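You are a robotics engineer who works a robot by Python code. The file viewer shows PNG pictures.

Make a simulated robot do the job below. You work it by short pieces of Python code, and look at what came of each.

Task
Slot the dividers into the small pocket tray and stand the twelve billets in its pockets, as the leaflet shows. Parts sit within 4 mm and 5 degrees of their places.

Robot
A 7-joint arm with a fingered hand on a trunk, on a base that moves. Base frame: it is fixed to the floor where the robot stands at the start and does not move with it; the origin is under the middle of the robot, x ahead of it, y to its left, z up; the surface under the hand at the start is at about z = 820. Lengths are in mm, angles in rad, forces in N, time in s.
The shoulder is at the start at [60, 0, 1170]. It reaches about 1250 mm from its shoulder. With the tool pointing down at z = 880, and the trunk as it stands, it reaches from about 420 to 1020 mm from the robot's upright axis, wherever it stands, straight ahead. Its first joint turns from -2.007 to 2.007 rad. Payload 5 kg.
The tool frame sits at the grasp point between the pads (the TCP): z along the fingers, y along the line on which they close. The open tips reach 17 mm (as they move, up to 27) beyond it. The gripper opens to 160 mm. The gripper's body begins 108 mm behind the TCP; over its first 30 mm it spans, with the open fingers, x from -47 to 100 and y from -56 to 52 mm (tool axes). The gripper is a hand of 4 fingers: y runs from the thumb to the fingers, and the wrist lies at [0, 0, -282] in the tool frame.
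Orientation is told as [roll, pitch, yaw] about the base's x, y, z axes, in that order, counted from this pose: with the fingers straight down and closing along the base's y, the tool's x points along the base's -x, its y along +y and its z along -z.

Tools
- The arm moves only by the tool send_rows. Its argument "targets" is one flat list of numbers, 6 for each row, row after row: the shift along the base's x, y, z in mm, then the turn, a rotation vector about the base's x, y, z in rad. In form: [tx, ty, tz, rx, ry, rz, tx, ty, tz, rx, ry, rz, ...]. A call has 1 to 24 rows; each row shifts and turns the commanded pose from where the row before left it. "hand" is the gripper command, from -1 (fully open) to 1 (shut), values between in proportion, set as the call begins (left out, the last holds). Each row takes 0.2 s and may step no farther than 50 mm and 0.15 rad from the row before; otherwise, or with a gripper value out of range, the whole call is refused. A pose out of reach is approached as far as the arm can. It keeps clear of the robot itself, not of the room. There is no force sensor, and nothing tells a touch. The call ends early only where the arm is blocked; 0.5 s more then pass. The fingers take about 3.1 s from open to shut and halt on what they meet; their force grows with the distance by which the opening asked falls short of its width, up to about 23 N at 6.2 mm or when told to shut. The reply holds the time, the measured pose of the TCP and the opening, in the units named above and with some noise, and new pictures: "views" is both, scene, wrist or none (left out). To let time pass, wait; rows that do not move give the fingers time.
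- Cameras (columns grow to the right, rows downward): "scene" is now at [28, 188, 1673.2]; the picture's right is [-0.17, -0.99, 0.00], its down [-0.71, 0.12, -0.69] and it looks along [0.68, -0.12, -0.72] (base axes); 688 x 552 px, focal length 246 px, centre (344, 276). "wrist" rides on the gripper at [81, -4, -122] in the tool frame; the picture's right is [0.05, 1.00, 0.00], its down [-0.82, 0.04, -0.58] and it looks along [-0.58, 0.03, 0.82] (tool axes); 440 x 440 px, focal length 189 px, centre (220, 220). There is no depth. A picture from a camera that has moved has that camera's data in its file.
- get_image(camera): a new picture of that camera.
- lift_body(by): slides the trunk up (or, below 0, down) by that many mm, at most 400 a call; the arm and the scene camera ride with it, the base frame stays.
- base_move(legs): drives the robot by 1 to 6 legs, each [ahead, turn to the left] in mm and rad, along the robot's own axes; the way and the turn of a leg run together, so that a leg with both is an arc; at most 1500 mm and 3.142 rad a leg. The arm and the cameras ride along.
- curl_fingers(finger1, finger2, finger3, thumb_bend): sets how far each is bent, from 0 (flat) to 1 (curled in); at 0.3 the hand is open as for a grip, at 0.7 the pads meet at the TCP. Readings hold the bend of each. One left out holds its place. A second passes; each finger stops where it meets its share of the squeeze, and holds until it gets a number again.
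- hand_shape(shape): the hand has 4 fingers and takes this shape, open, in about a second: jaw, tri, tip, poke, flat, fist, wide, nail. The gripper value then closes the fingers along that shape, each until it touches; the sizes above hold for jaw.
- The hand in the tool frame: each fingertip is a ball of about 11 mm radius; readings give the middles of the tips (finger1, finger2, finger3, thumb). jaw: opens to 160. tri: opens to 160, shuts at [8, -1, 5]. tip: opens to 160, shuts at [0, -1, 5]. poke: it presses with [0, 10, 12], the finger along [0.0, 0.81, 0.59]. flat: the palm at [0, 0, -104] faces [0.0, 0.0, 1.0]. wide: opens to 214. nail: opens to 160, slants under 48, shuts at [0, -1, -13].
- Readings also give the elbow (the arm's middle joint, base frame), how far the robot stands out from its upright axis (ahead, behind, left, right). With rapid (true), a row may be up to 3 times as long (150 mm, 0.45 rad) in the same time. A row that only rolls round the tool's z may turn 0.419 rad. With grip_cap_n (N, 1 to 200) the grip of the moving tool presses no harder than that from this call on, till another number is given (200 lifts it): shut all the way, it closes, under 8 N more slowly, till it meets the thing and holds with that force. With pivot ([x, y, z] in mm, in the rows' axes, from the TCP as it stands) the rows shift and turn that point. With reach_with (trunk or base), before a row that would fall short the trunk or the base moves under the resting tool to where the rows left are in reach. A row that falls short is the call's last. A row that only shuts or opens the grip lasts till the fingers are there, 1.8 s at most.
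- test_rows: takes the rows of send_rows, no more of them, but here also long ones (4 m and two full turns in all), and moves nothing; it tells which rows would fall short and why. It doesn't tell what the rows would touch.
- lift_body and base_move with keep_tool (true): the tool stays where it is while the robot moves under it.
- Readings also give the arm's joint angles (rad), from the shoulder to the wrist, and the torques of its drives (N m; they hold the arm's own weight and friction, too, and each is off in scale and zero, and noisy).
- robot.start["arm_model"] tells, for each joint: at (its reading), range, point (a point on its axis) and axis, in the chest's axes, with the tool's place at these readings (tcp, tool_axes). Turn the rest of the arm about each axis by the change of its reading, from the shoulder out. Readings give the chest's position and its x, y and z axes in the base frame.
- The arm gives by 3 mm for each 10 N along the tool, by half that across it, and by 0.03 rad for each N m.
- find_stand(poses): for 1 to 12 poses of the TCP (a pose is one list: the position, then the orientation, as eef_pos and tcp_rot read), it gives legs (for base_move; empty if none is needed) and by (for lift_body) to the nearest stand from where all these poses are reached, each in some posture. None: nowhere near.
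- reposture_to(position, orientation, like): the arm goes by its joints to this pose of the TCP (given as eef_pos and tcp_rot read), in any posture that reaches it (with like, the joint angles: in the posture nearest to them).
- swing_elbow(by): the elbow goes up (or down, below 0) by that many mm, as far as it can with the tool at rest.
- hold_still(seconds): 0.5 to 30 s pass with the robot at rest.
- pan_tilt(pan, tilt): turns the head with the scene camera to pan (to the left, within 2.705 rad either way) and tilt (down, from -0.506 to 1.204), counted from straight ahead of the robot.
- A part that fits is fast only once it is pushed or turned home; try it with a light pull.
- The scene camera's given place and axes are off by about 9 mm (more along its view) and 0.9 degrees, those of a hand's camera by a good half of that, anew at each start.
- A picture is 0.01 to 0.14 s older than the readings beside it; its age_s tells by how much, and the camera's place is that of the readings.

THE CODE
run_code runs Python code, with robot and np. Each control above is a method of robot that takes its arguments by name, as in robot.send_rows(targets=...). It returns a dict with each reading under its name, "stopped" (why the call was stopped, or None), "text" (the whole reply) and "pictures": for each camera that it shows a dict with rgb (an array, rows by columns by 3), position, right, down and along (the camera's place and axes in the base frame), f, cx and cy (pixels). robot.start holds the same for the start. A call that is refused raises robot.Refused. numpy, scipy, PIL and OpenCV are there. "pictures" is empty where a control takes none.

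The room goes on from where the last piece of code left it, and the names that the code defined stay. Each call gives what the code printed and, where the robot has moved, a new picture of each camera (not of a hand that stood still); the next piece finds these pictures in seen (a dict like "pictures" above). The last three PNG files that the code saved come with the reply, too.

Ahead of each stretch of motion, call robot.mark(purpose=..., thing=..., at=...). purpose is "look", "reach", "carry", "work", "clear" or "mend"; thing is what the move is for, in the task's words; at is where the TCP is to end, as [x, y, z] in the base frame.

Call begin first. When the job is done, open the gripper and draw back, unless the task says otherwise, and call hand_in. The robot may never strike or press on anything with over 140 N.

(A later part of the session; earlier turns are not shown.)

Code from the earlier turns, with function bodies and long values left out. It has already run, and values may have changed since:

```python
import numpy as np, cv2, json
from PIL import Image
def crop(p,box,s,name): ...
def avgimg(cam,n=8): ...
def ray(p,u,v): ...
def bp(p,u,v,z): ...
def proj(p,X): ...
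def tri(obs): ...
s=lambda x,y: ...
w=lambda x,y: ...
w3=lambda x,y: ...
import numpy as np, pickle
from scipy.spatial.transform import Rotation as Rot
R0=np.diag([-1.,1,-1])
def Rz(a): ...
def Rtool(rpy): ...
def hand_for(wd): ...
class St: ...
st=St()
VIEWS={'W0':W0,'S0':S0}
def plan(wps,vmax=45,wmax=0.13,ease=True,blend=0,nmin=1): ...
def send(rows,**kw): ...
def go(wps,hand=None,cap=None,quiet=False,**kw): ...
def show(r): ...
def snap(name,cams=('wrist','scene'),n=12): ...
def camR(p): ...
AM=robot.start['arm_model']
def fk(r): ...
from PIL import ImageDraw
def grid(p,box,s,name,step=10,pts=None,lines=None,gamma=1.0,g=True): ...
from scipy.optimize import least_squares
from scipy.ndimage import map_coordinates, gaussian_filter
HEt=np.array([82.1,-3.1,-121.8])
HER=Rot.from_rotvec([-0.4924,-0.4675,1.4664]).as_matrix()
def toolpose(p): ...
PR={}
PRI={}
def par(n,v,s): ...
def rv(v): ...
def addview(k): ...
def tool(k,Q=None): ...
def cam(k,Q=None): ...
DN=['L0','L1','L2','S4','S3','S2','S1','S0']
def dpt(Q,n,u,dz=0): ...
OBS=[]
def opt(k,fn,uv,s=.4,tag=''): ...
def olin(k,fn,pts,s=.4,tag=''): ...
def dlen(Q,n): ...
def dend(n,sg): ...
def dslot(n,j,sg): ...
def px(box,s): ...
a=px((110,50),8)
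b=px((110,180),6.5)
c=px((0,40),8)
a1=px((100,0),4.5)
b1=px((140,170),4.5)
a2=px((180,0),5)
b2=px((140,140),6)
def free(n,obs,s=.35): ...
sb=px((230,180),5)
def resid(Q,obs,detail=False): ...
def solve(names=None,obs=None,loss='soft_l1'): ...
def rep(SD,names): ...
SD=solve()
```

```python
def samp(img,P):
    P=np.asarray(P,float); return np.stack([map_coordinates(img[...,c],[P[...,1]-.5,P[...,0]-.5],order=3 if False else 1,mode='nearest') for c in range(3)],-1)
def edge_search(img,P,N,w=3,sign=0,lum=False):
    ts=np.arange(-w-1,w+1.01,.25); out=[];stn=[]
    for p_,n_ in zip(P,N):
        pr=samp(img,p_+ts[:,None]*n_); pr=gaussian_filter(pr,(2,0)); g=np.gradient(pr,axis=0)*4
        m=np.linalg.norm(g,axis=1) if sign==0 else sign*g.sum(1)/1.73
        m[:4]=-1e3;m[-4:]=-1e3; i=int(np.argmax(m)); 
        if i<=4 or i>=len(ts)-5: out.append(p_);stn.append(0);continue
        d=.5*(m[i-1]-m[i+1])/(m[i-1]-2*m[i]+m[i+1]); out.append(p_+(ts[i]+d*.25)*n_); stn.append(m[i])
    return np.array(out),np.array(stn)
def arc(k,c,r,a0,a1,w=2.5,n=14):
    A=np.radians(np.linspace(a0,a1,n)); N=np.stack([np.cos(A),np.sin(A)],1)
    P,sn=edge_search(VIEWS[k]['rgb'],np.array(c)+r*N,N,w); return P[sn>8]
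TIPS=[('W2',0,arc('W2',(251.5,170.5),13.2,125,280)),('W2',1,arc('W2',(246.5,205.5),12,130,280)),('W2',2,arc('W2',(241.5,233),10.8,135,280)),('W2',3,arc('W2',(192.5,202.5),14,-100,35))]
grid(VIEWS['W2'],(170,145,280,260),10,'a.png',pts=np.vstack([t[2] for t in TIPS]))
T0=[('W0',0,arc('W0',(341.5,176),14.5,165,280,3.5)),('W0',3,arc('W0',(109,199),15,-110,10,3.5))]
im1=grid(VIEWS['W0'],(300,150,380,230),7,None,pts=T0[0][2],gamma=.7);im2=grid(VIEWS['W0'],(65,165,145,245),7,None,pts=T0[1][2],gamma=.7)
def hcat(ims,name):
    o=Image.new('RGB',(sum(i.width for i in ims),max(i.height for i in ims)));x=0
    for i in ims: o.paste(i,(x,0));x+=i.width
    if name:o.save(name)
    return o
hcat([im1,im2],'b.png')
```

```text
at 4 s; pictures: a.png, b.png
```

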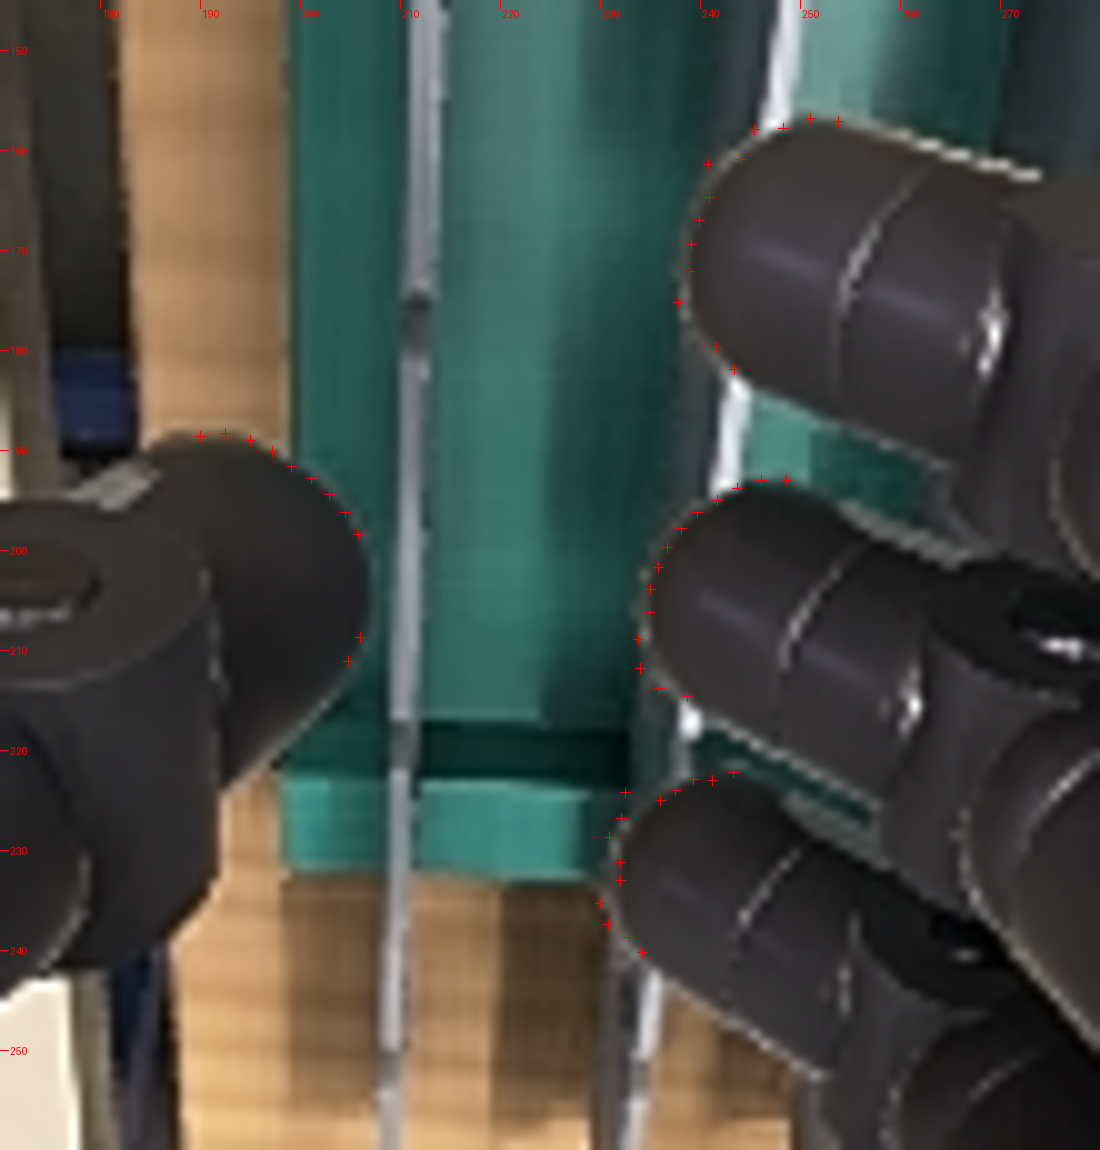

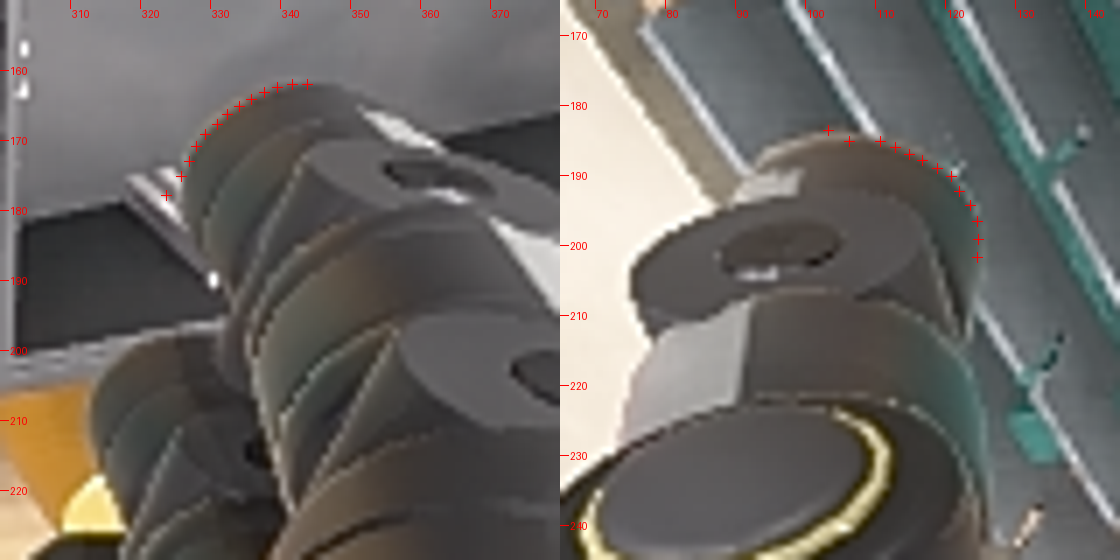

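```python
par('rf',[10,11.5],[1.5,1.5])
def addtip(k,i,pts):
    c=np.array(VIEWS[k]['read']['fingertips'][i]); c[0]=[30,0,-30,0][i]; nm='tip%s_%d'%(k,i); par(nm,c,[.4,.5,.5])
    def fn(Q,cm):
        t,R=tool(k,Q); X=t+R@Q[nm]-cm['position']; D=np.array([ray(cm,*q) for q in pts])
        return (np.linalg.norm(np.cross(D,X),axis=1)-Q['rf'][int(i==3)])*cm['f']/np.linalg.norm(X)
    OBS.append((k,fn,'f',pts,.6,nm))
for t in TIPS+T0: addtip(*t)
SD=solve(); rep(SD,['he','rf','sc','rack','zt','LL','LS','PL','mouth','rp']+[n for n in PR if n[:3]=='tip']+['vW0','vW1','vW2','ny1','ny4','rackNL','combNR'])
for o,e in zip(OBS,resid(PR,OBS,True)):
    if o[2]=='f': print(o[5],e)
print('L0 mid',dpt(PR,'L0',0), tool('W2')[0], Rot.from_matrix(tool('W2')[1]@R0).as_euler('xyz')*1000)
# finger joints in tool frame, from the hub faces of finger1 (x ~ +41) and thumb (x ~ +13)
cm=cam('W2');t,R=tool('W2')
def on_x(u,v,x):
    o=R.T@(cm['position']-t); d=R.T@ray(cm,u,v); return o+d*(x-o[0])/d[0]
print('f1 DIP',on_x(287.3,167,41),'PIP',on_x(341,195.5,42),'th IP',on_x(171.7,203.5,13),'th MP',on_x(114,231,17))
cm=cam('W0');t,R=tool('W0')
print('open f1 DIP',on_x(362.5,175.3,41),'PIP',on_x(385,204.7,42),'th IP',on_x(96.3,200.7,13),'th MP',on_x(90,235,17))
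```

```text
cost 135.5556469273474 n 264
he [-1.2925 -2.9758 -7.3425 -0.0015 -0.0033 -0.0075] +- [0.469  0.5208 0.7435 0.0021 0.002  0.0026]
rf [10.4194 12.5922] +- [0.2397 0.3482]
sc [-3.7205  0.3064  2.4799 -0.0065  0.006   0.0137] +- [6.3875 6.2278 7.5893 0.0066 0.0062 0.0054]
rack [ 691.9703 -236.6215    0.2869] +- [1.2286 0.6904 0.0033]
zt [875.1414] +- [1.0682]
LL [367.8694] +- [1.1959]
LS [269.7529] +- [1.0491]
PL [62.4148] +- [0.2279]
mouth [8.5115] +- [0.1352]
rp [39.7732] +- [0.1625]
tipW2_0 [30.237  21.5185  5.6546] +- [0.2831 0.3042 0.4725]
tipW2_1 [-0.0147 21.5709  5.8512] +- [0.3065 0.2963 0.4439]
tipW2_2 [-29.9437  21.3255   6.0211] +- [0.3404 0.3101 0.4305]
tipW2_3 [  0.0214 -24.6186   4.3826] +- [0.3168 0.3596 0.4537]
tipW0_0 [29.7804 89.6544  6.8465] +- [0.3168 0.4181 0.451 ]
tipW0_3 [ -0.084  -92.2541   4.1275] +- [0.3369 0.4301 0.454 ]
vW0 [ 0.1927 -0.2696 -0.1916 -0.0002 -0.0002 -0.    ] +- [0.4326 0.4635 0.4279 0.0011 0.001  0.001 ]
vW1 [-0.0378  0.649   0.3257  0.0006 -0.0004  0.0003] +- [0.3326 0.3437 0.3588 0.0011 0.001  0.0009]
vW2 [-0.139  -0.3807 -0.1434 -0.0002  0.0007 -0.0003] +- [0.4063 0.4411 0.4169 0.0012 0.0011 0.001 ]
ny1 [826.5899   7.5299 885.7419] +- [3.3448 1.8094 3.6265]
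ny4 [1042.2557 -277.0683  889.6801] +- [7.4498 1.624  4.679 ]
rackNL [ 528.0106 -118.4747  821.4151] +- [0.9637 1.1703 5.7835]
combNR [ 630.0966 -420.3361  841.2299] +- [0.7059 0.9214 2.4732]
tipW2_0 [-0.35 -0.45  1.2  -0.24 -0.19 -0.38 -0.4   1.42 -0.51  1.03 -0.13  0.11 -0.44]
tipW2_1 [-0.66  0.98  1.6   0.97 -0.43 -0.31 -0.38 -0.29 -0.29 -0.15 -0.12  0.28  0.56  0.58]
tipW2_2 [-0.92 -0.72  0.72  1.05 -1.08 -0.88  0.94  0.84  2.14 -0.69 -0.58 -0.19 -0.59  0.22]
tipW2_3 [ 0.14  0.42  0.17 -0.12 -0.53 -0.33 -0.16  0.02  0.2  -0.05 -0.25]
tipW0_0 [ 1.38 -0.04 -0.36 -0.26 -0.21 -0.44 -0.25 -0.26 -0.14 -0.01  0.18  0.21  0.2 ]
tipW0_3 [ 0.7  -0.62 -0.12 -0.3  -0.31 -0.2   0.11  0.58  0.17  0.37  0.39  0.07 -0.07]
L0 mid [[ 731.59 -370.05  875.14]] [ 719.67 -362.64  960.14] [  2.18   3.09 284.38]
f1 DIP [ 41.    39.44 -11.7 ] PIP [ 42.    53.44 -50.23] th IP [ 13.   -35.05 -17.36] th MP [ 17.   -56.52 -53.83]
open f1 DIP [ 41.    84.27 -18.86] PIP [ 42.    69.86 -57.03] th IP [ 13.   -84.97 -18.64] th MP [ 17.   -66.42 -57.68]
at 4 s; pictures: none, as the robot has not moved
```

```python
def ori(yaw,roll=0,pitch=0): return Rot.from_euler('xyz',[roll,pitch,yaw])
CP=np.array([0,-.3,5.0])
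def tcp_for(X,Rr,cp=CP): return np.array(X,float)-Rr.as_matrix()@R0@cp
ROLL=0.06
yaw=PR['rack'][2]+PR['L0'][2]
Rg=ori(yaw,ROLL); G=tcp_for(dpt(PR,'L0',-10,-6.5)[0],Rg); print(G,yaw)
robot.mark(purpose='reach',thing='long divider',at=list(map(float,G)))
r=go([(G+[0,0,28],Rg,25)],hand=hand_for(12))
snap('3'); addview('W3'); print(r['fingertips'])
def divlines(k,names=DN,Q=None):
    Q=Q or PR; cm=cam(k); L=[]
    for n in names:
        l=dlen(Q,n)/2; us=np.linspace(-l,l,30); X=dpt(Q,n,us); ok=(X-cm['position'])@cm['along']>20; L.append(proj(cm,X[ok]))
    return L
pts=[proj(cam('W3'),dslot(n,j,sg)(PR)) for n in DN[:3] for j in range(-2,3) for sg in(-1,1)]
grid(VIEWS['W3'],(140,0,440,330),4,'a.png',pts=pts,lines=divlines('W3'))
grid(VIEWS['W3'],(140,0,440,330),4,'b.png')
```

```text
[ 722.   -372.87  873.65] 0.2862122117366524
t 5.2 pos [721.4, -373.3, 901.0] rot [0.058, -0.001, 0.285] cmd [ 722.   -372.87  901.65] [0.06   0.     0.2862] grip 12.8
[[29.8, 16.9, 6.8], [-0.3, 18.0, 5.9], [-30.2, 16.7, 6.2], [0.1, -16.3, 3.2]]
at 5 s; pictures: scene, wrist, a.png, b.png
```

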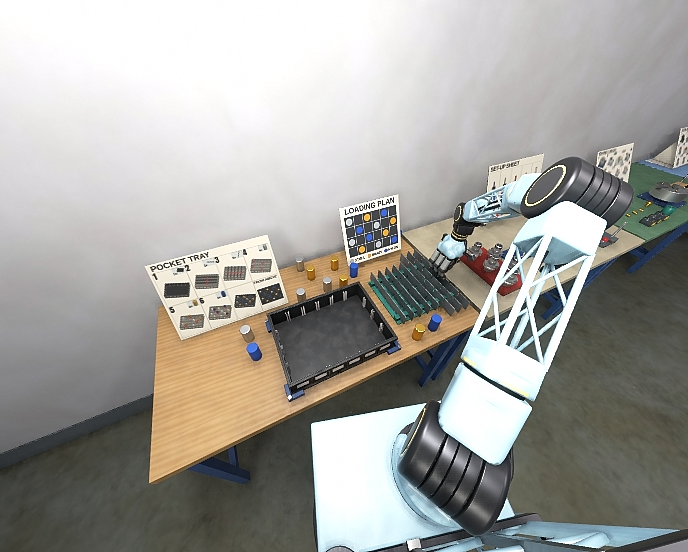

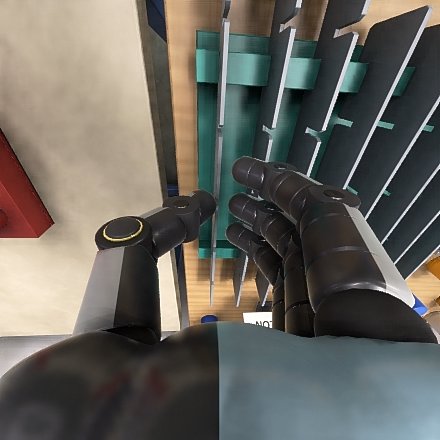

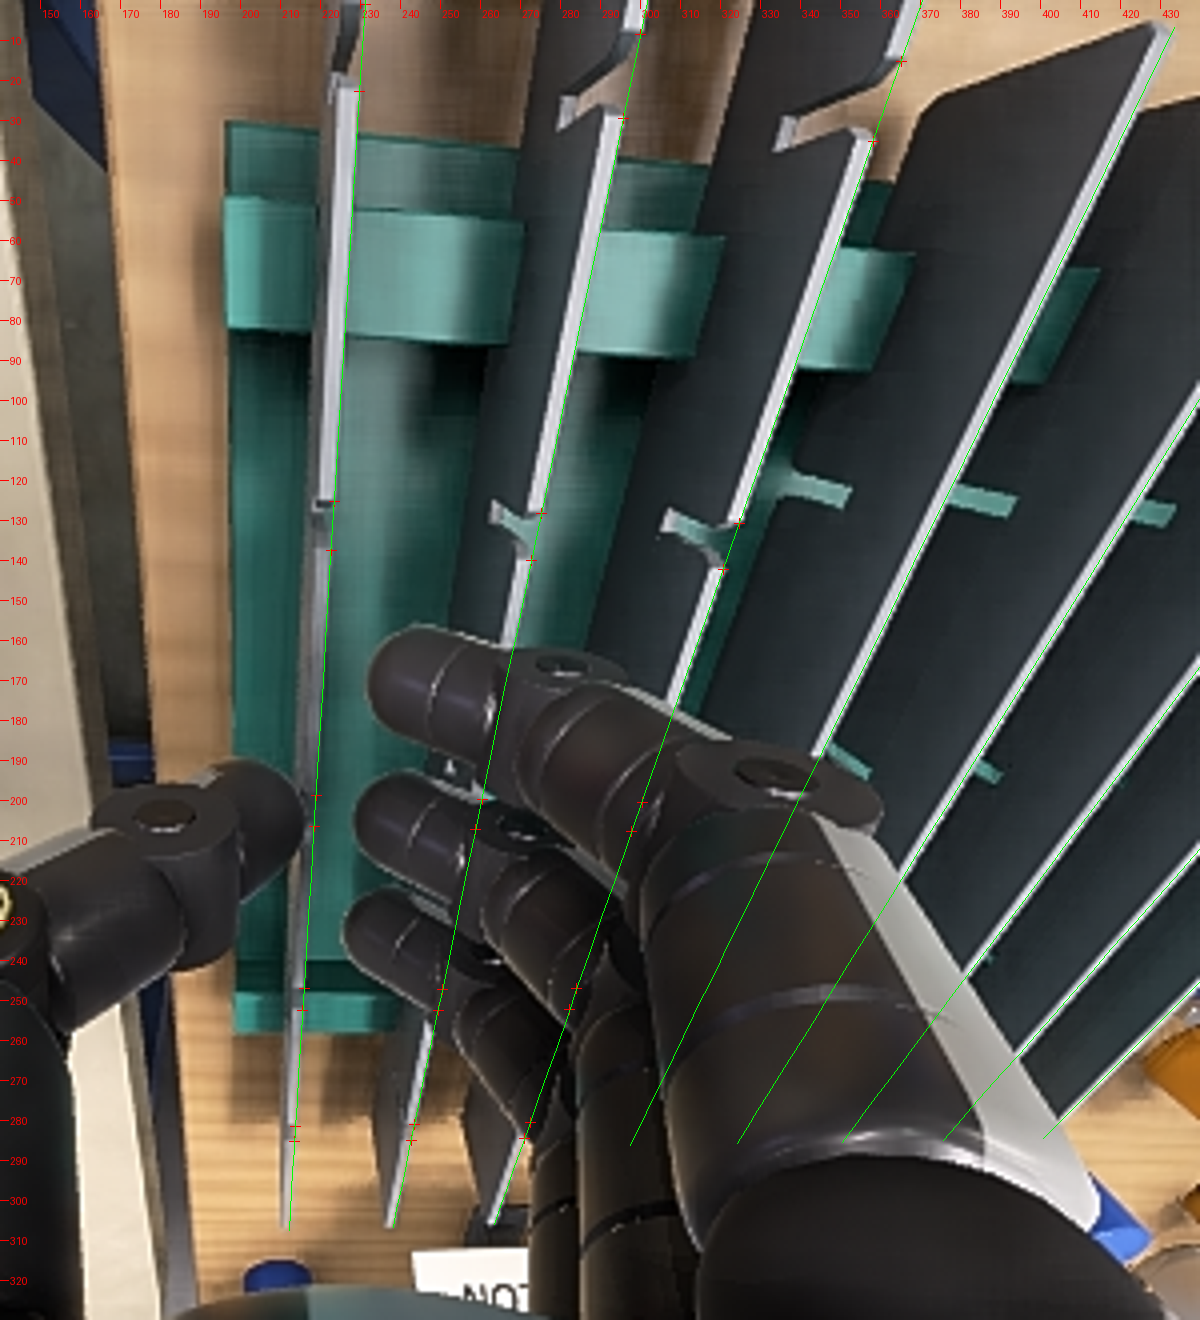

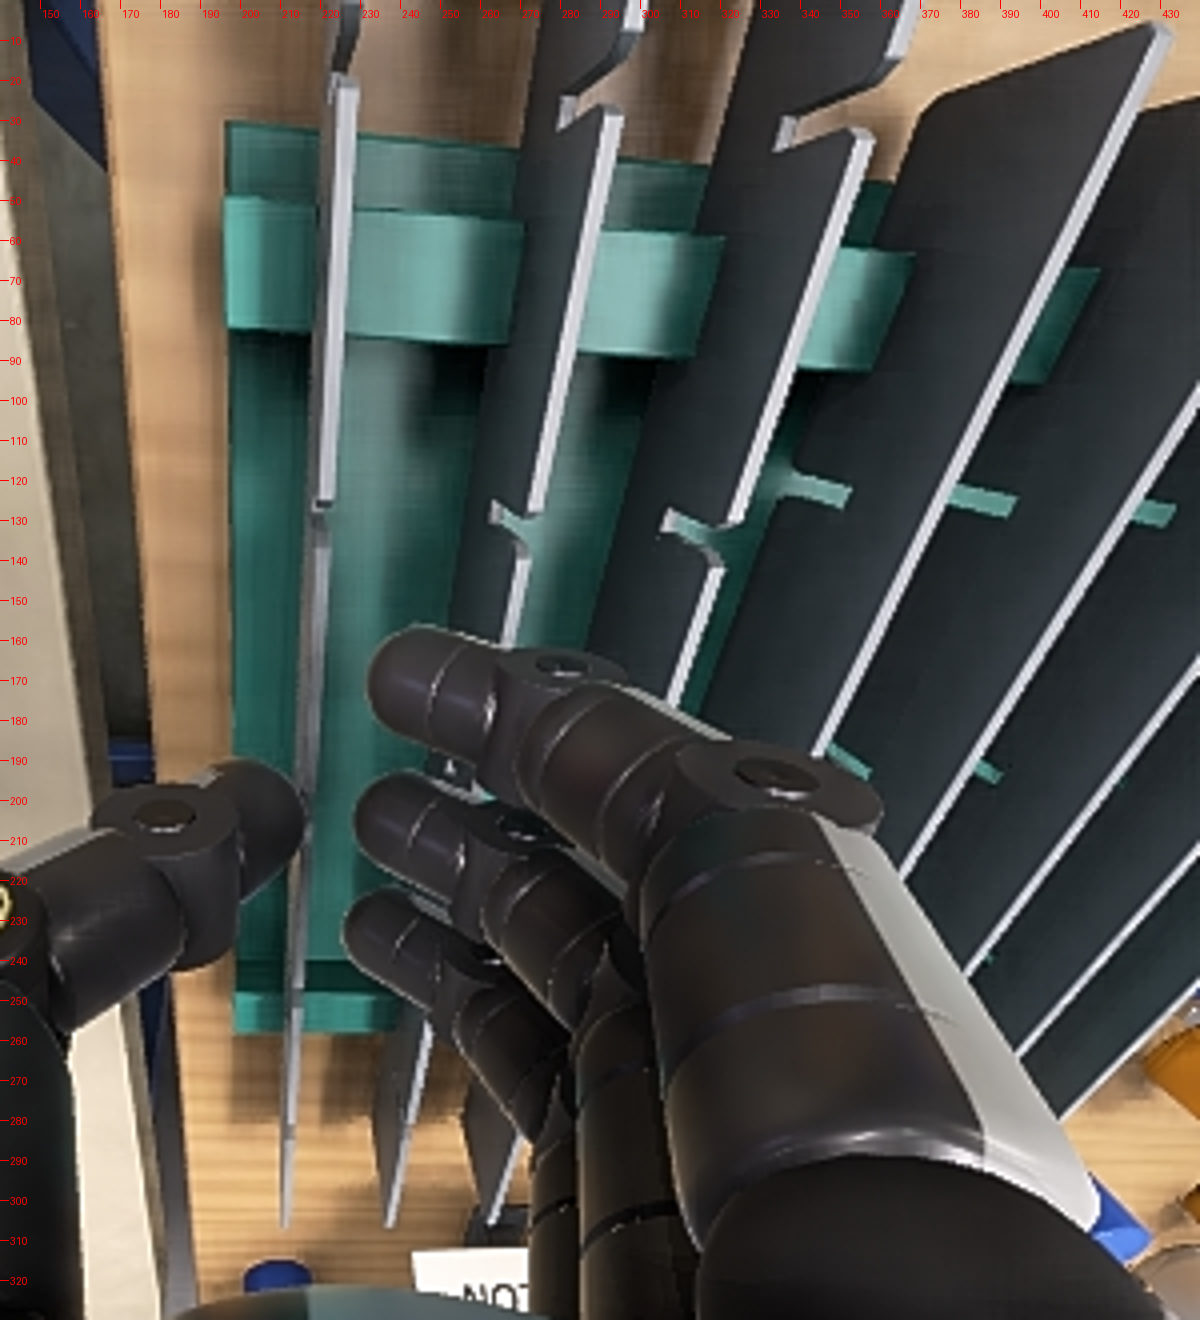

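```python
def ridge(k,fn,us,wmm=3.0,w=4,thr=18,cm=None):
    """bright band of width wmm along the 3D line fn(u); returns pixel points"""
    cm=cm or cam(k); img=VIEWS[k]['rgb']; L=img.min(2)[...,None].repeat(3,2); out=[]
    for u in us:
        X=fn(np.array([u-2,u+2,u])); dz=(X[2]-cm['position'])@cm['along']
        if dz<20: continue
        q=proj(cm,X); d=q[1]-q[0]; d/=np.linalg.norm(d); n=np.array([-d[1],d[0]]); p_=q[2]
        if not(3<p_[0]<img.shape[1]-3 and 3<p_[1]<img.shape[0]-3): continue
        hw=max(.9,wmm/2*cm['f']/dz); ts=np.arange(-w-hw-3,w+hw+3,.2)
        pr=np.mean([samp(L,p_+ts[:,None]*n+e*d)[:,0] for e in(-1.5,-.5,.5,1.5)],0); pr=gaussian_filter(pr,2); g=np.gradient(pr)*5
        cs=np.arange(-w,w,.05); g1=np.interp(cs-hw,ts,g); g2=-np.interp(cs+hw,ts,g); sc=np.sqrt(np.clip(g1,0,None)*np.clip(g2,0,None)); i=np.argmax(sc)
        if sc[i]>thr and 0<i<len(cs)-1: out.append(p_+cs[i]*n)
    return np.array(out).reshape(-1,2)
def addridges(k,names,w=3.5,step=14):
    allp=[]
    for n in names:
        l=dlen(PR,n)/2-6; pts=ridge(k,lambda u:dpt(PR,n,u),np.arange(-l,l,step),w=w)
        if len(pts)>=3:
            olin(k,(lambda n:lambda Q:dpt(Q,n,[-60,100]))(n),pts,.45,'r'+n); allp.append(pts)
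    return np.vstack(allp)
a3=px((140,0),4)
opt('W3',dend('S4',-1),a3(1161,26),.6,'S4')
for n,q in dict(L0=(285,1228),L1=(388,1227),L2=(491,1224)).items(): opt('W3',dend(n,1),a3(*q),.5,n)
for n,j,sg,q in[('L0',-2,1,(347,87)),('L1',-2,1,(613,116)),('L2',-2,1,(863,140)),('L1',-2,-1,(634,29)),('L2',-2,-1,(896,57)),('L0',-1,-1,(325,500)),('L1',-1,-1,(535,511)),('L1',-1,1,(523,558)),('L2',-1,-1,(735,522)),('L2',-1,1,(715,567))]: opt('W3',dslot(n,j,sg),a3(*q),.5,n)
opt('W3',lambda Q:Q['combNR'],a3(224,196),.4);opt('W3',lambda Q:Q['combNR2'],a3(227,327),.4);opt('W3',lambda Q:Q['cardBR'],a3(411,1251),.4)
free('rackNR',[('W2',a2(91,216)),('W3',a3(225,121))]); free('combFR',[('W2',b2(352,552)),('W3',a3(234,1033))])
for i,(c_,r_,a0,a1_) in enumerate([((245.3,170),13.3,125,280),((240.8,205),12,130,280),((236.5,232.5),10.8,135,280),((201.5,203.5),14,-100,35)]):
    VIEWS['W3']['read']['fingertips']=[[30,17,6.2],[0,17.2,6],[-30,17,6.1],[0,-17.6,3.8]]
    addtip('W3',i,arc('W3',c_,r_,a0,a1_))
PRI['tipW3_3'][1][1]=1.2
SD=solve()
RP={k:addridges(k,DN,w=2) for k in('W0','W1','W2','W3')}
SD=solve(); rep(SD,['he','rf','sc','rack','zt','LL','LS','PL','mouth','rp']+DN+[n for n in PR if n[:3]=='tip']+['vW0','vW1','vW2','vW3','rackNR','combNR','combFR'])
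t,R=tool('W3'); print('tool',t,Rot.from_matrix(R@R0).as_euler('xyz')*1000,'cmd',st.p)
print('L0 in tool',(dpt(PR,'L0',[-40,-10,20])-t)@R)
grid(VIEWS['W3'],(140,0,440,330),4,'a.png',pts=RP['W3'],lines=divlines('W3'))
```

```text
cost 183.2266564809628 n 360
cost 248.16250194487944 n 807
he [-1.2702 -2.5278 -7.1338  0.0015 -0.0035 -0.0076] +- [0.3832 0.3839 0.6432 0.0011 0.0012 0.0023]
rf [10.5471 12.5088] +- [0.1806 0.2678]
sc [-4.033   0.4392  2.4158 -0.0076  0.0065  0.0149] +- [6.3847 6.2258 7.5859 0.0065 0.0062 0.0053]
rack [ 692.0109 -237.1863    0.2869] +- [1.1449 0.5667 0.0027]
zt [874.9969] +- [0.8001]
LL [367.8825] +- [0.9434]
LS [269.4389] +- [0.8581]
PL [62.4042] +- [0.1744]
mouth [8.5968] +- [0.1044]
rp [39.8543] +- [0.1355]
L0 [0.217  0.0803 0.0003] +- [1.1084 0.4576 0.0017]
L1 [ 0.32   -0.0687 -0.0003] +- [1.0987 0.3711 0.0016]
L2 [ 0.2816 -0.0423 -0.0001] +- [1.0922 0.3043 0.0016]
S4 [-0.0363 -0.0124  0.0006] +- [1.085  0.273  0.0018]
S3 [-0.1886  0.0002  0.0003] +- [1.0906 0.2755 0.0019]
S2 [-0.2101  0.0349 -0.0001] +- [1.1097 0.3127 0.0019]
S1 [-0.2416  0.0391 -0.0008] +- [1.1141 0.378  0.0019]
S0 [-0.0932 -0.0338 -0.0001] +- [1.1219 0.4611 0.002 ]
tipW2_0 [30.2552 21.654   5.6609] +- [0.267  0.2602 0.4701]
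tipW2_1 [ 0.0196 21.6932  5.8755] +- [0.2931 0.2558 0.4376]
tipW2_2 [-29.9067  21.4495   6.0556] +- [0.3297 0.2753 0.419 ]
tipW2_3 [  0.0998 -24.5072   4.4474] +- [0.2997 0.3305 0.4464]
tipW0_0 [29.8084 89.5839  6.9068] +- [0.3004 0.3965 0.4408]
tipW0_3 [ -0.0738 -92.1955   4.1684] +- [0.3203 0.4159 0.4424]
tipW3_0 [30.2276 16.7674  6.3132] +- [0.2616 0.2505 0.4702]
tipW3_1 [-0.0086 16.8534  6.0557] +- [0.2904 0.2482 0.4372]
tipW3_2 [-30.1061  16.9623   5.9755] +- [0.3337 0.2665 0.4208]
tipW3_3 [ -0.2966 -16.7773   3.562 ] +- [0.2992 0.3519 0.4458]
vW0 [ 0.1948 -0.0478 -0.3461  0.0001  0.0003  0.    ] +- [0.4232 0.4421 0.4101 0.001  0.001  0.0009]
vW1 [ 0.0152  0.4316  0.3406 -0.0003 -0.0002  0.0004] +- [0.2958 0.3081 0.2989 0.001  0.001  0.0008]
vW2 [-0.0969 -1.0868 -0.1197 -0.0002  0.0003 -0.0003] +- [0.3149 0.3165 0.326  0.0009 0.001  0.0008]
vW3 [-0.0957  0.7013  0.116   0.0006 -0.0004  0.    ] +- [0.325  0.3522 0.3508 0.0009 0.001  0.0008]
rackNR [ 616.627  -426.2487  812.8734] +- [1.1573 1.0207 7.9952]
combNR [ 630.3415 -421.2969  841.2603] +- [0.5492 0.6265 1.8854]
combFR [ 846.9089 -357.562   839.8798] +- [3.8484 1.0421 4.1032]
tool [ 721.78 -372.08  901.71] [ 58.27  -1.12 284.38] cmd [ 722.   -372.87  901.65]
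L0 in tool [[ 30.18  -3.25  26.53]
 [  0.18  -3.16  26.57]
 [-29.82  -3.08  26.61]]
at 5 s; pictures: a.png
```

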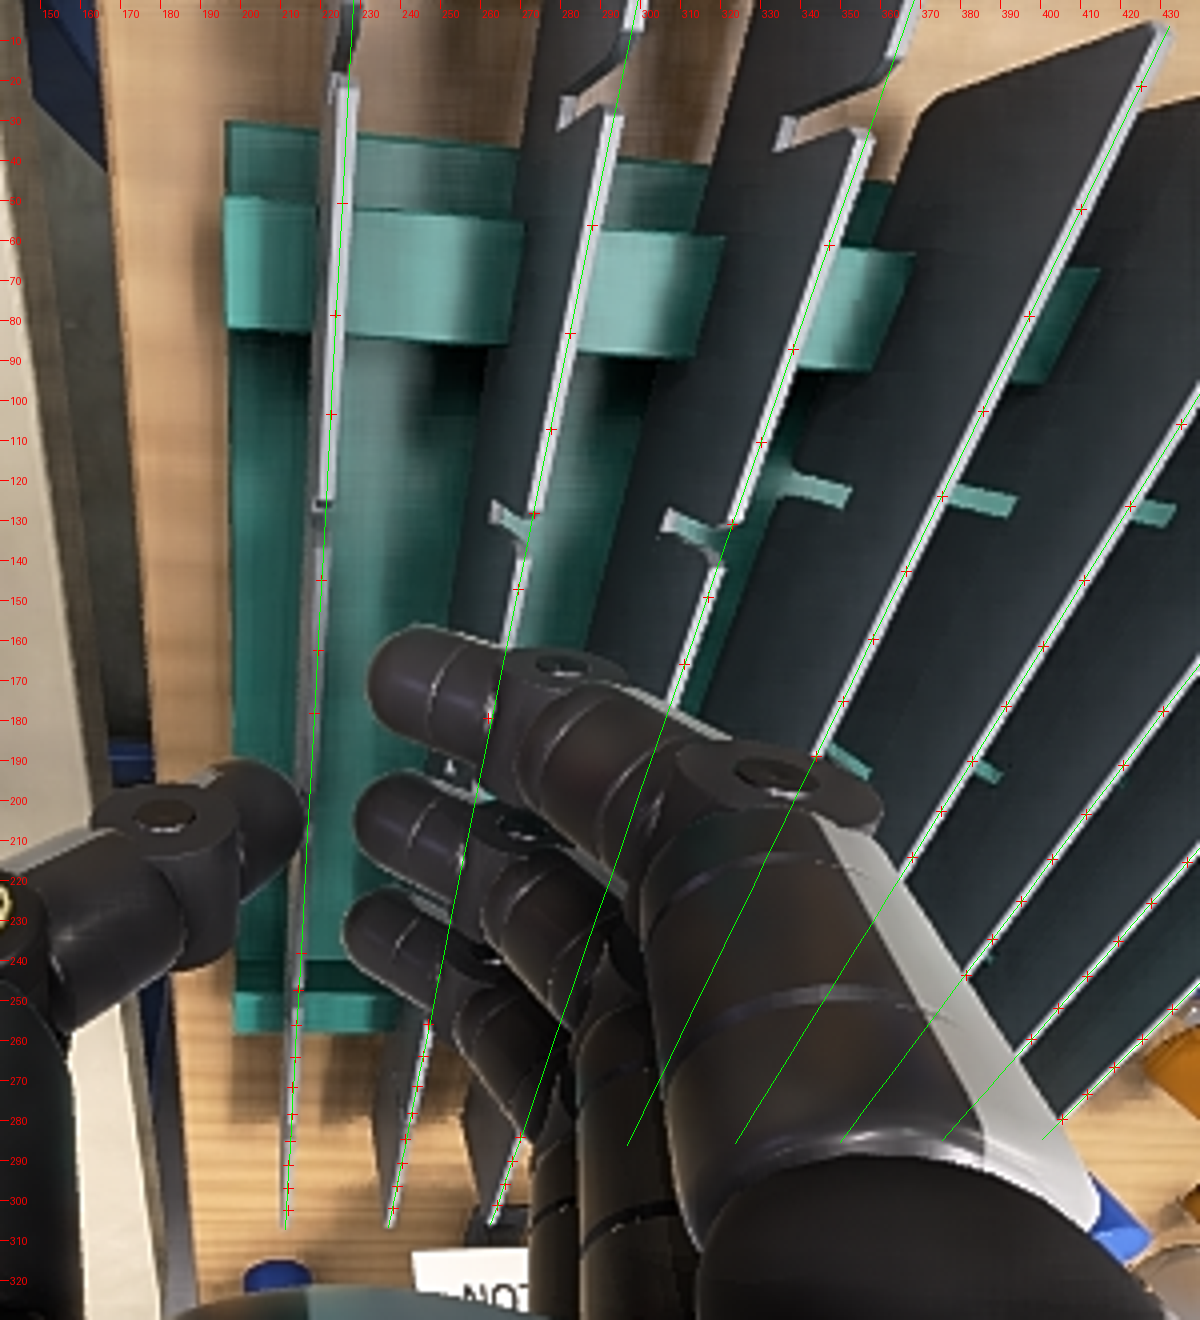

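```python
vdir=np.array([-np.sin(yaw),np.cos(yaw),0]); G2=G-2.4*vdir
r=go([(G2+[0,0,20],Rg,12),(G2,Rg,12)],ease=False)
r=send([np.zeros(6)],hand=1); show(r); print(r['fingertips'])
snap('4'); addview('W4')
grid(VIEWS['W4'],(140,0,440,330),4,'a.png',lines=divlines('W4'))
```

```text
t 6.2 pos [722.5, -375.3, 873.8] rot [0.058, -0.001, 0.283] cmd [ 722.68 -375.17  873.65] [0.06   0.     0.2862] grip 12.0
t 7.4 pos [722.4, -375.1, 873.4] rot [0.058, -0.001, 0.285] cmd [ 722.68 -375.17  873.65] [0.06   0.     0.2862] grip 0.0
[[29.9, 9.6, 5.5], [-0.1, 9.0, 5.7], [-30.0, 9.6, 6.1], [0.1, -10.9, 4.5]]
at 7 s; pictures: scene, wrist, a.png
```

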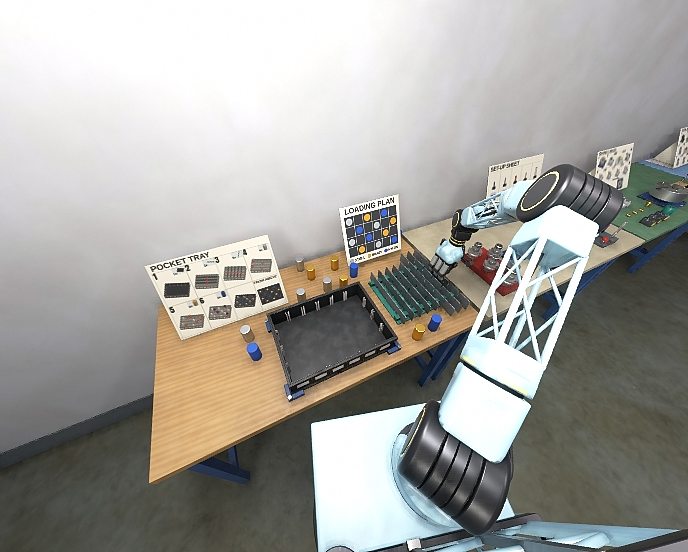

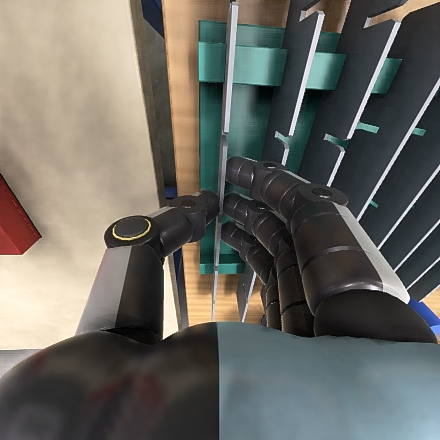

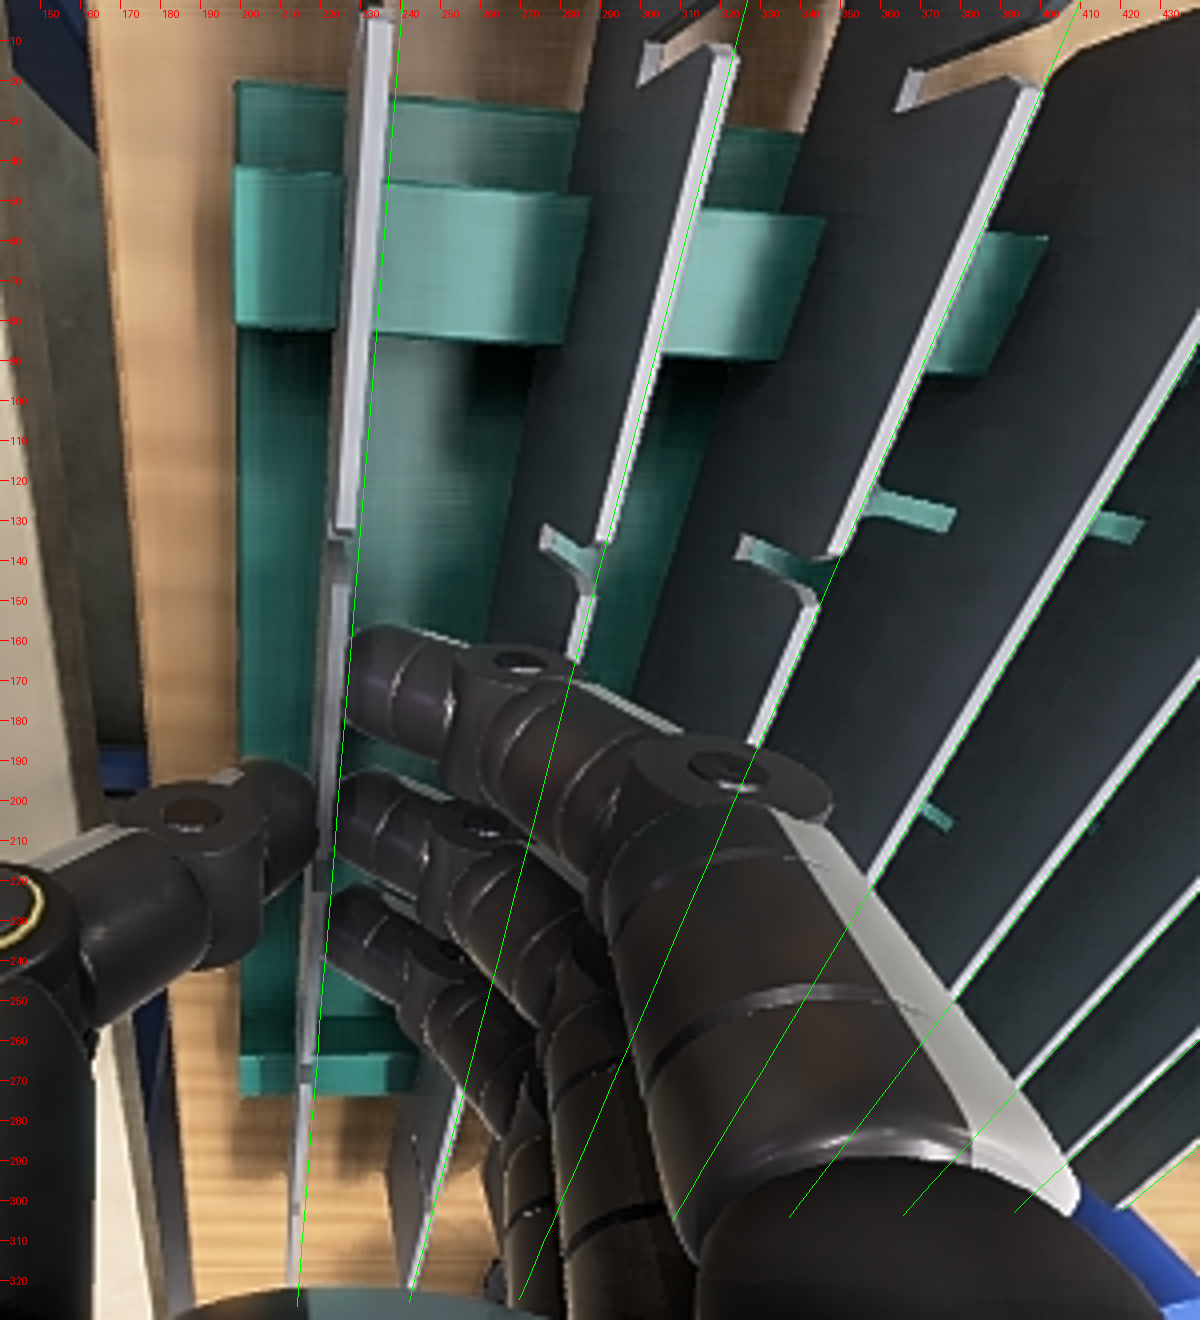

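```python
cS=cam('S0'); cW=cam('W0'); sc9=px((260,275),9); wa=px((260,0),6)
print('rim far right',tri([(cS,*sc9(890,60)),(cW,*b(1207,173)),(cam('W1'),*b1(1066,209))]))
print('floor far right',[bp(cS,*sc9(868,178),z) for z in(823,826)])
print('guide far 0 top',tri([(cS,*sc9(765,143)),(cam('W1'),*b1(1258,147))]))
print('guide far 1 top',tri([(cS,*sc9(645,187)),(cW,*wa(893,1040))]),'bottom',tri([(cS,*sc9(650,268)),(cW,*wa(770,970))]))
for z in (878,):
    C=np.array([bp(cS,*sc9(*q),z) for q in[(57,355),(890,60),(1240,565),(270,1010)]]); print(C,C.mean(0)); 
    for i in range(4): d=C[(i+1)%4]-C[i]; print(np.linalg.norm(d),np.degrees(np.arctan2(d[1],d[0])))
    for q in [(280,297),(276,359),(269,663),(268,711),(261,941),(260,976)]: print(bp(cW,*wa(*q),868))
print([bp(cS,*sc9(*q),825) for q in[(265,415),(398,366),(525,320),(650,268),(768,232),(935,293),(1005,398),(1080,505)]])
```

```text
rim far right (array([719.74,   7.21, 889.09]), [array([-0.1, -0.2]), array([-0.3, -0.3]), array([ 0.1, -0.2])])
floor far right [array([701.03,  18.02, 823.  ]), array([698.65,  18.62, 826.  ])]
guide far 0 top (array([684.69,  72.62, 877.44]), [array([0.1, 0.2]), array([0.1, 0.5])])
guide far 1 top (array([629.63, 135.86, 927.7 ]), [array([-0.2, -0.4]), array([-0.4, -1.2])]) bottom (array([625.3 , 137.01, 879.96]), [array([-0.6, -1.1]), array([-0.9, -2.8])])
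[[612.96 393.72 878.  ]
 [728.33   4.37 878.  ]
 [438.45 -80.88 878.  ]
 [323.41 304.93 878.  ]] [525.79 155.53 878.  ]
406.0833332211595 -73.49447809424102
302.1547876959988 -163.61170639377005
402.5939985898561 106.60290099651259
302.85201327713366 17.048819801870412
[498.71 -36.62 868.  ]
[508.77 -34.18 868.  ]
[565.93 -17.11 868.  ]
[576.4  -13.95 868.  ]
[633.73   2.68 868.  ]
[643.66   5.58 868.  ]
[array([605.  , 313.17, 825.  ]), array([622.54, 252.85, 825.  ]), array([639.48, 193.13, 825.  ]), array([660.69, 131.73, 825.  ]), array([673.63,  72.66, 825.  ]), array([626.01,   0.38, 825.  ]), array([563.76, -18.73, 825.  ]), array([504.8 , -38.35, 825.  ])]
at 7 s; pictures: none, as the robot has not moved
```

```python
robot.mark(purpose='carry',thing='long divider',at=[582,184,875])
print(robot.test_rows(targets=[float(x) for x in np.r_[0,0,120,0,0,0,-140,560,0,0,0,-1.57]])['text'])
r=go([(G2+[0,0,30],Rg,15),(G2+[0,0,95],Rg,35),([640,-60,1010],ori(-0.25,ROLL),45)],blend=1,wmax=.11)
snap('5'); addview('W5'); addview('S5'); print(r['fingertips'],r['joint angles'])
grid(VIEWS['W5'],(0,0,440,440),3,'a.png',step=20); grid(VIEWS['S5'],(260,190,490,410),5.5,'b.png',step=20)
```

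```text
every row is in reach
fingertips at the last pose, as now bent (base frame): [[583.0, 216.0, 988.0], [591.0, 187.0, 988.0], [600.0, 159.0, 988.0], [572.0, 182.0, 989.0]]
t 10.7 pos [639.0, -61.4, 1009.5] rot [0.058, 0.001, -0.249] cmd [ 640.  -60. 1010.] [ 0.06  0.   -0.25] grip 0.0
[[29.9, 9.6, 5.5], [-0.1, 9.0, 5.7], [-30.0, 9.6, 6.1], [0.1, -10.9, 4.5]] [0.456, 0.447, 0.393, 1.998, -0.164, 0.728, -1.299]
at 11 s; pictures: scene, wrist, a.png, b.png
```

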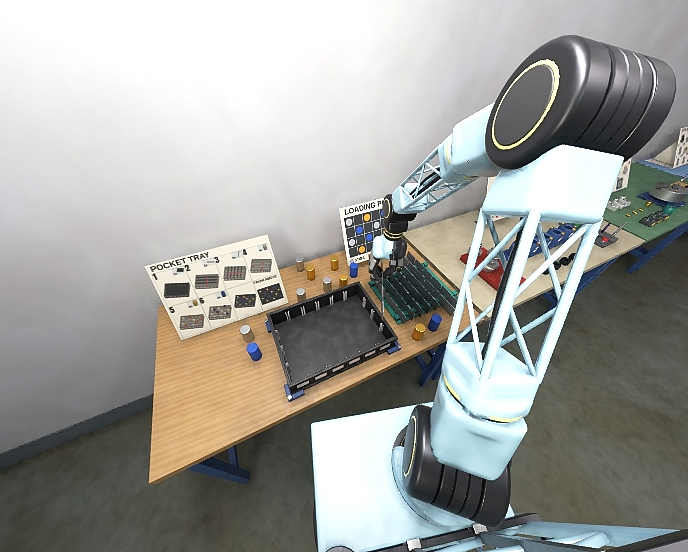

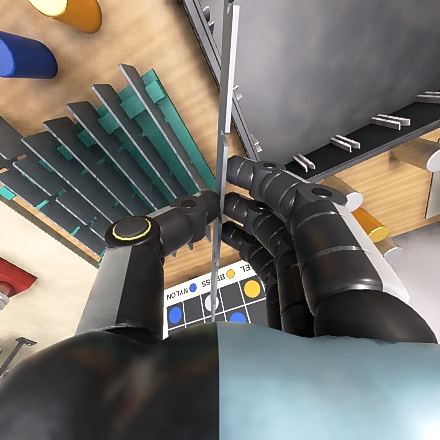

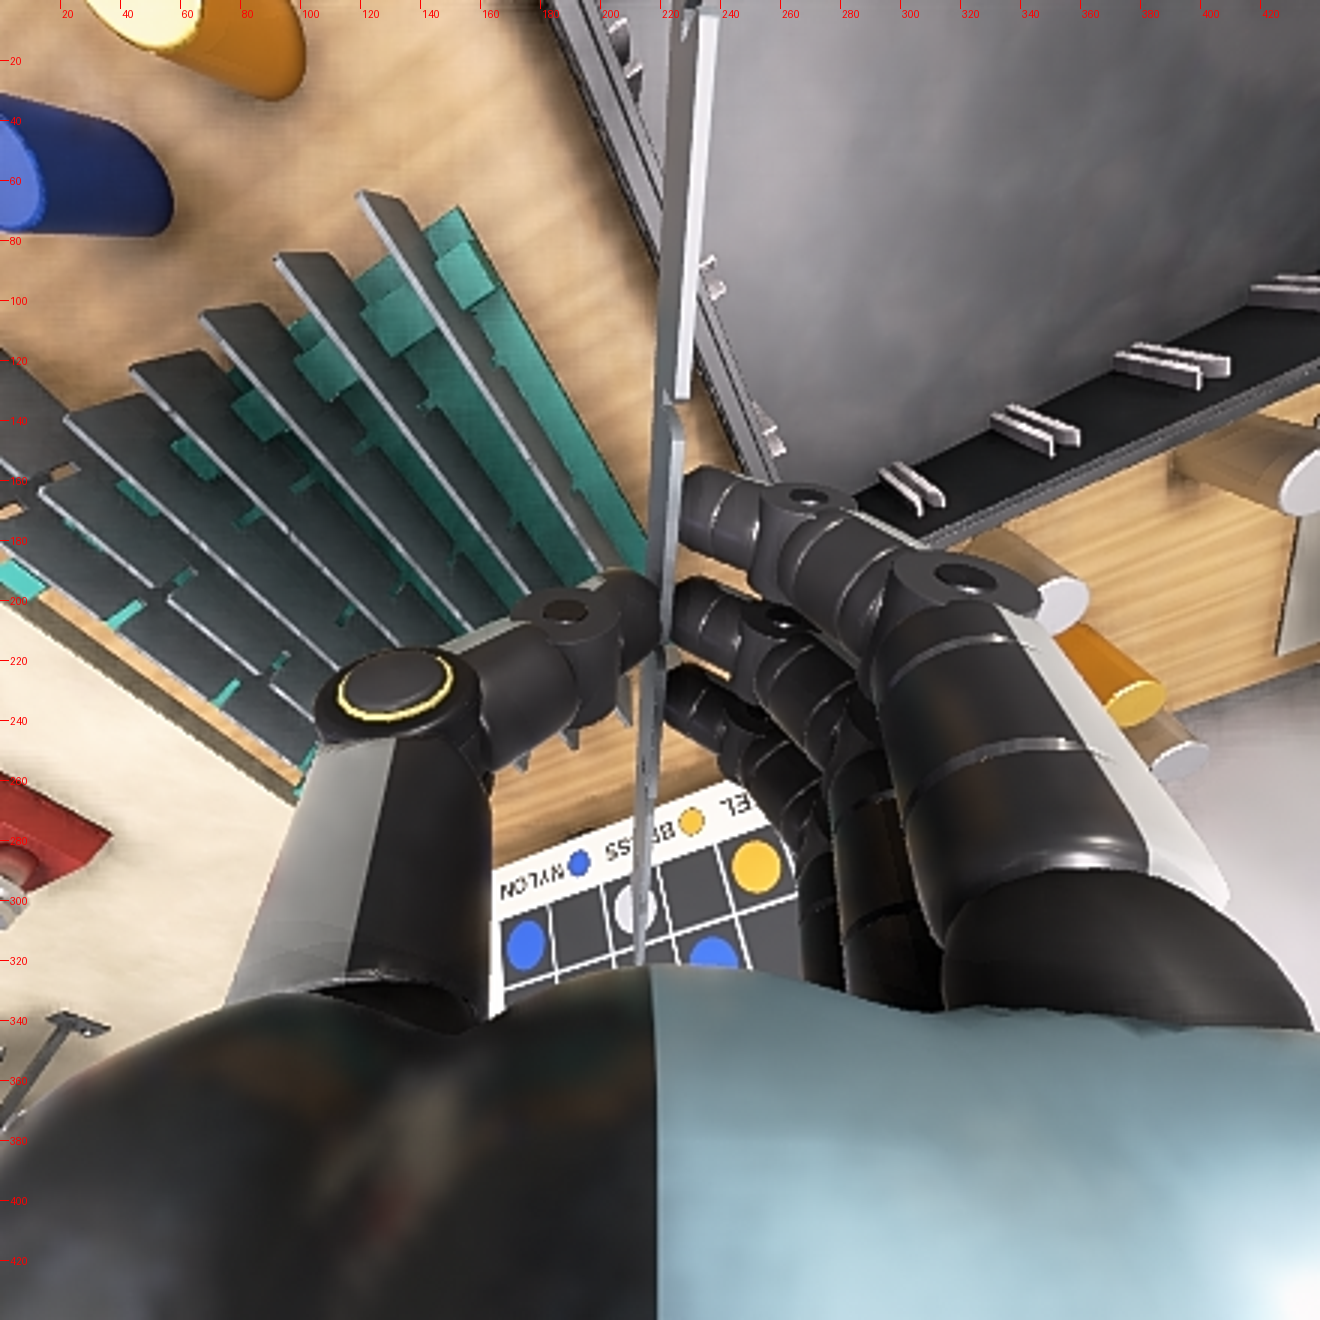

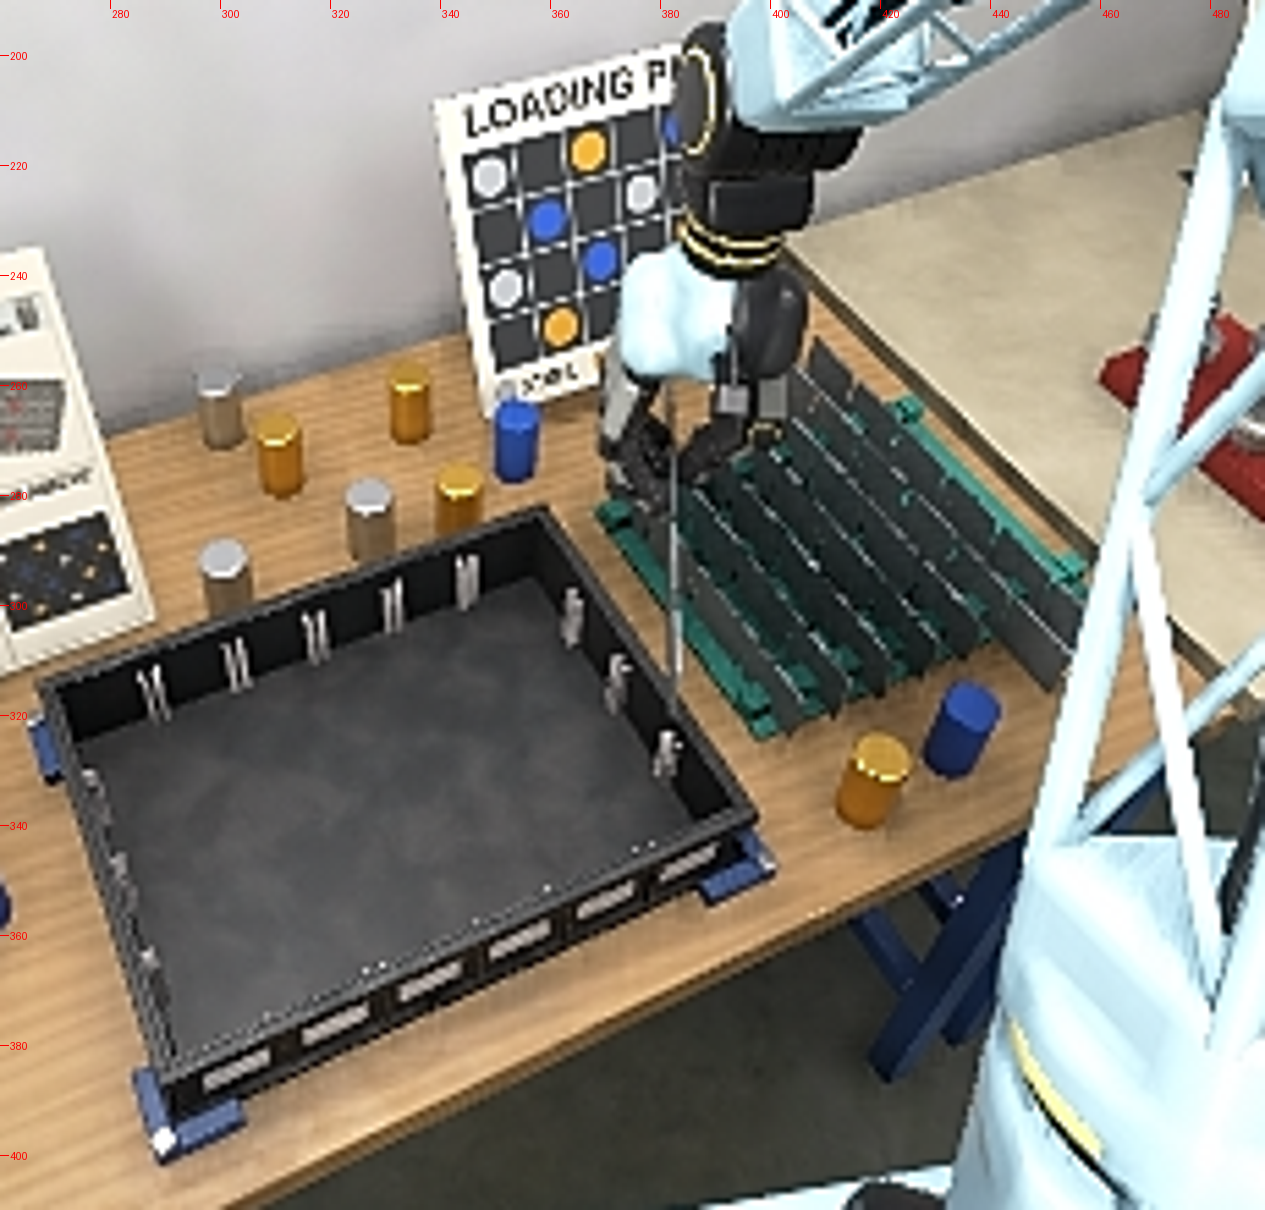

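```python
psi=0.288; ud=np.array([np.cos(psi),np.sin(psi),0]); vd=np.array([-np.sin(psi),np.cos(psi),0])
tgt=np.array([519,155,995.])+69*ud+10*vd
r=go([(tgt,ori(psi-np.pi/2,ROLL),45)],wmax=.13)
snap('6'); addview('W6'); addview('S6'); print(r['fingertips'],r['joint angles'])
grid(VIEWS['W6'],(0,0,440,440),3,'a.png',step=20); grid(VIEWS['S6'],(240,220,430,410),6.5,'b.png',step=20)
```

```text
t 12.9 pos [582.5, 183.7, 994.6] rot [0.064, 0.004, -1.285] cmd [582.32 184.19 995.  ] [ 0.06    0.     -1.2828] grip 0.0
[[29.9, 9.6, 5.5], [-0.1, 9.0, 5.7], [-30.0, 9.6, 6.1], [0.1, -10.9, 4.5]] [-0.215, 0.379, 0.145, 2.119, -0.098, 0.586, 0.141]
at 13 s; pictures: scene, wrist, a.png, b.png
```

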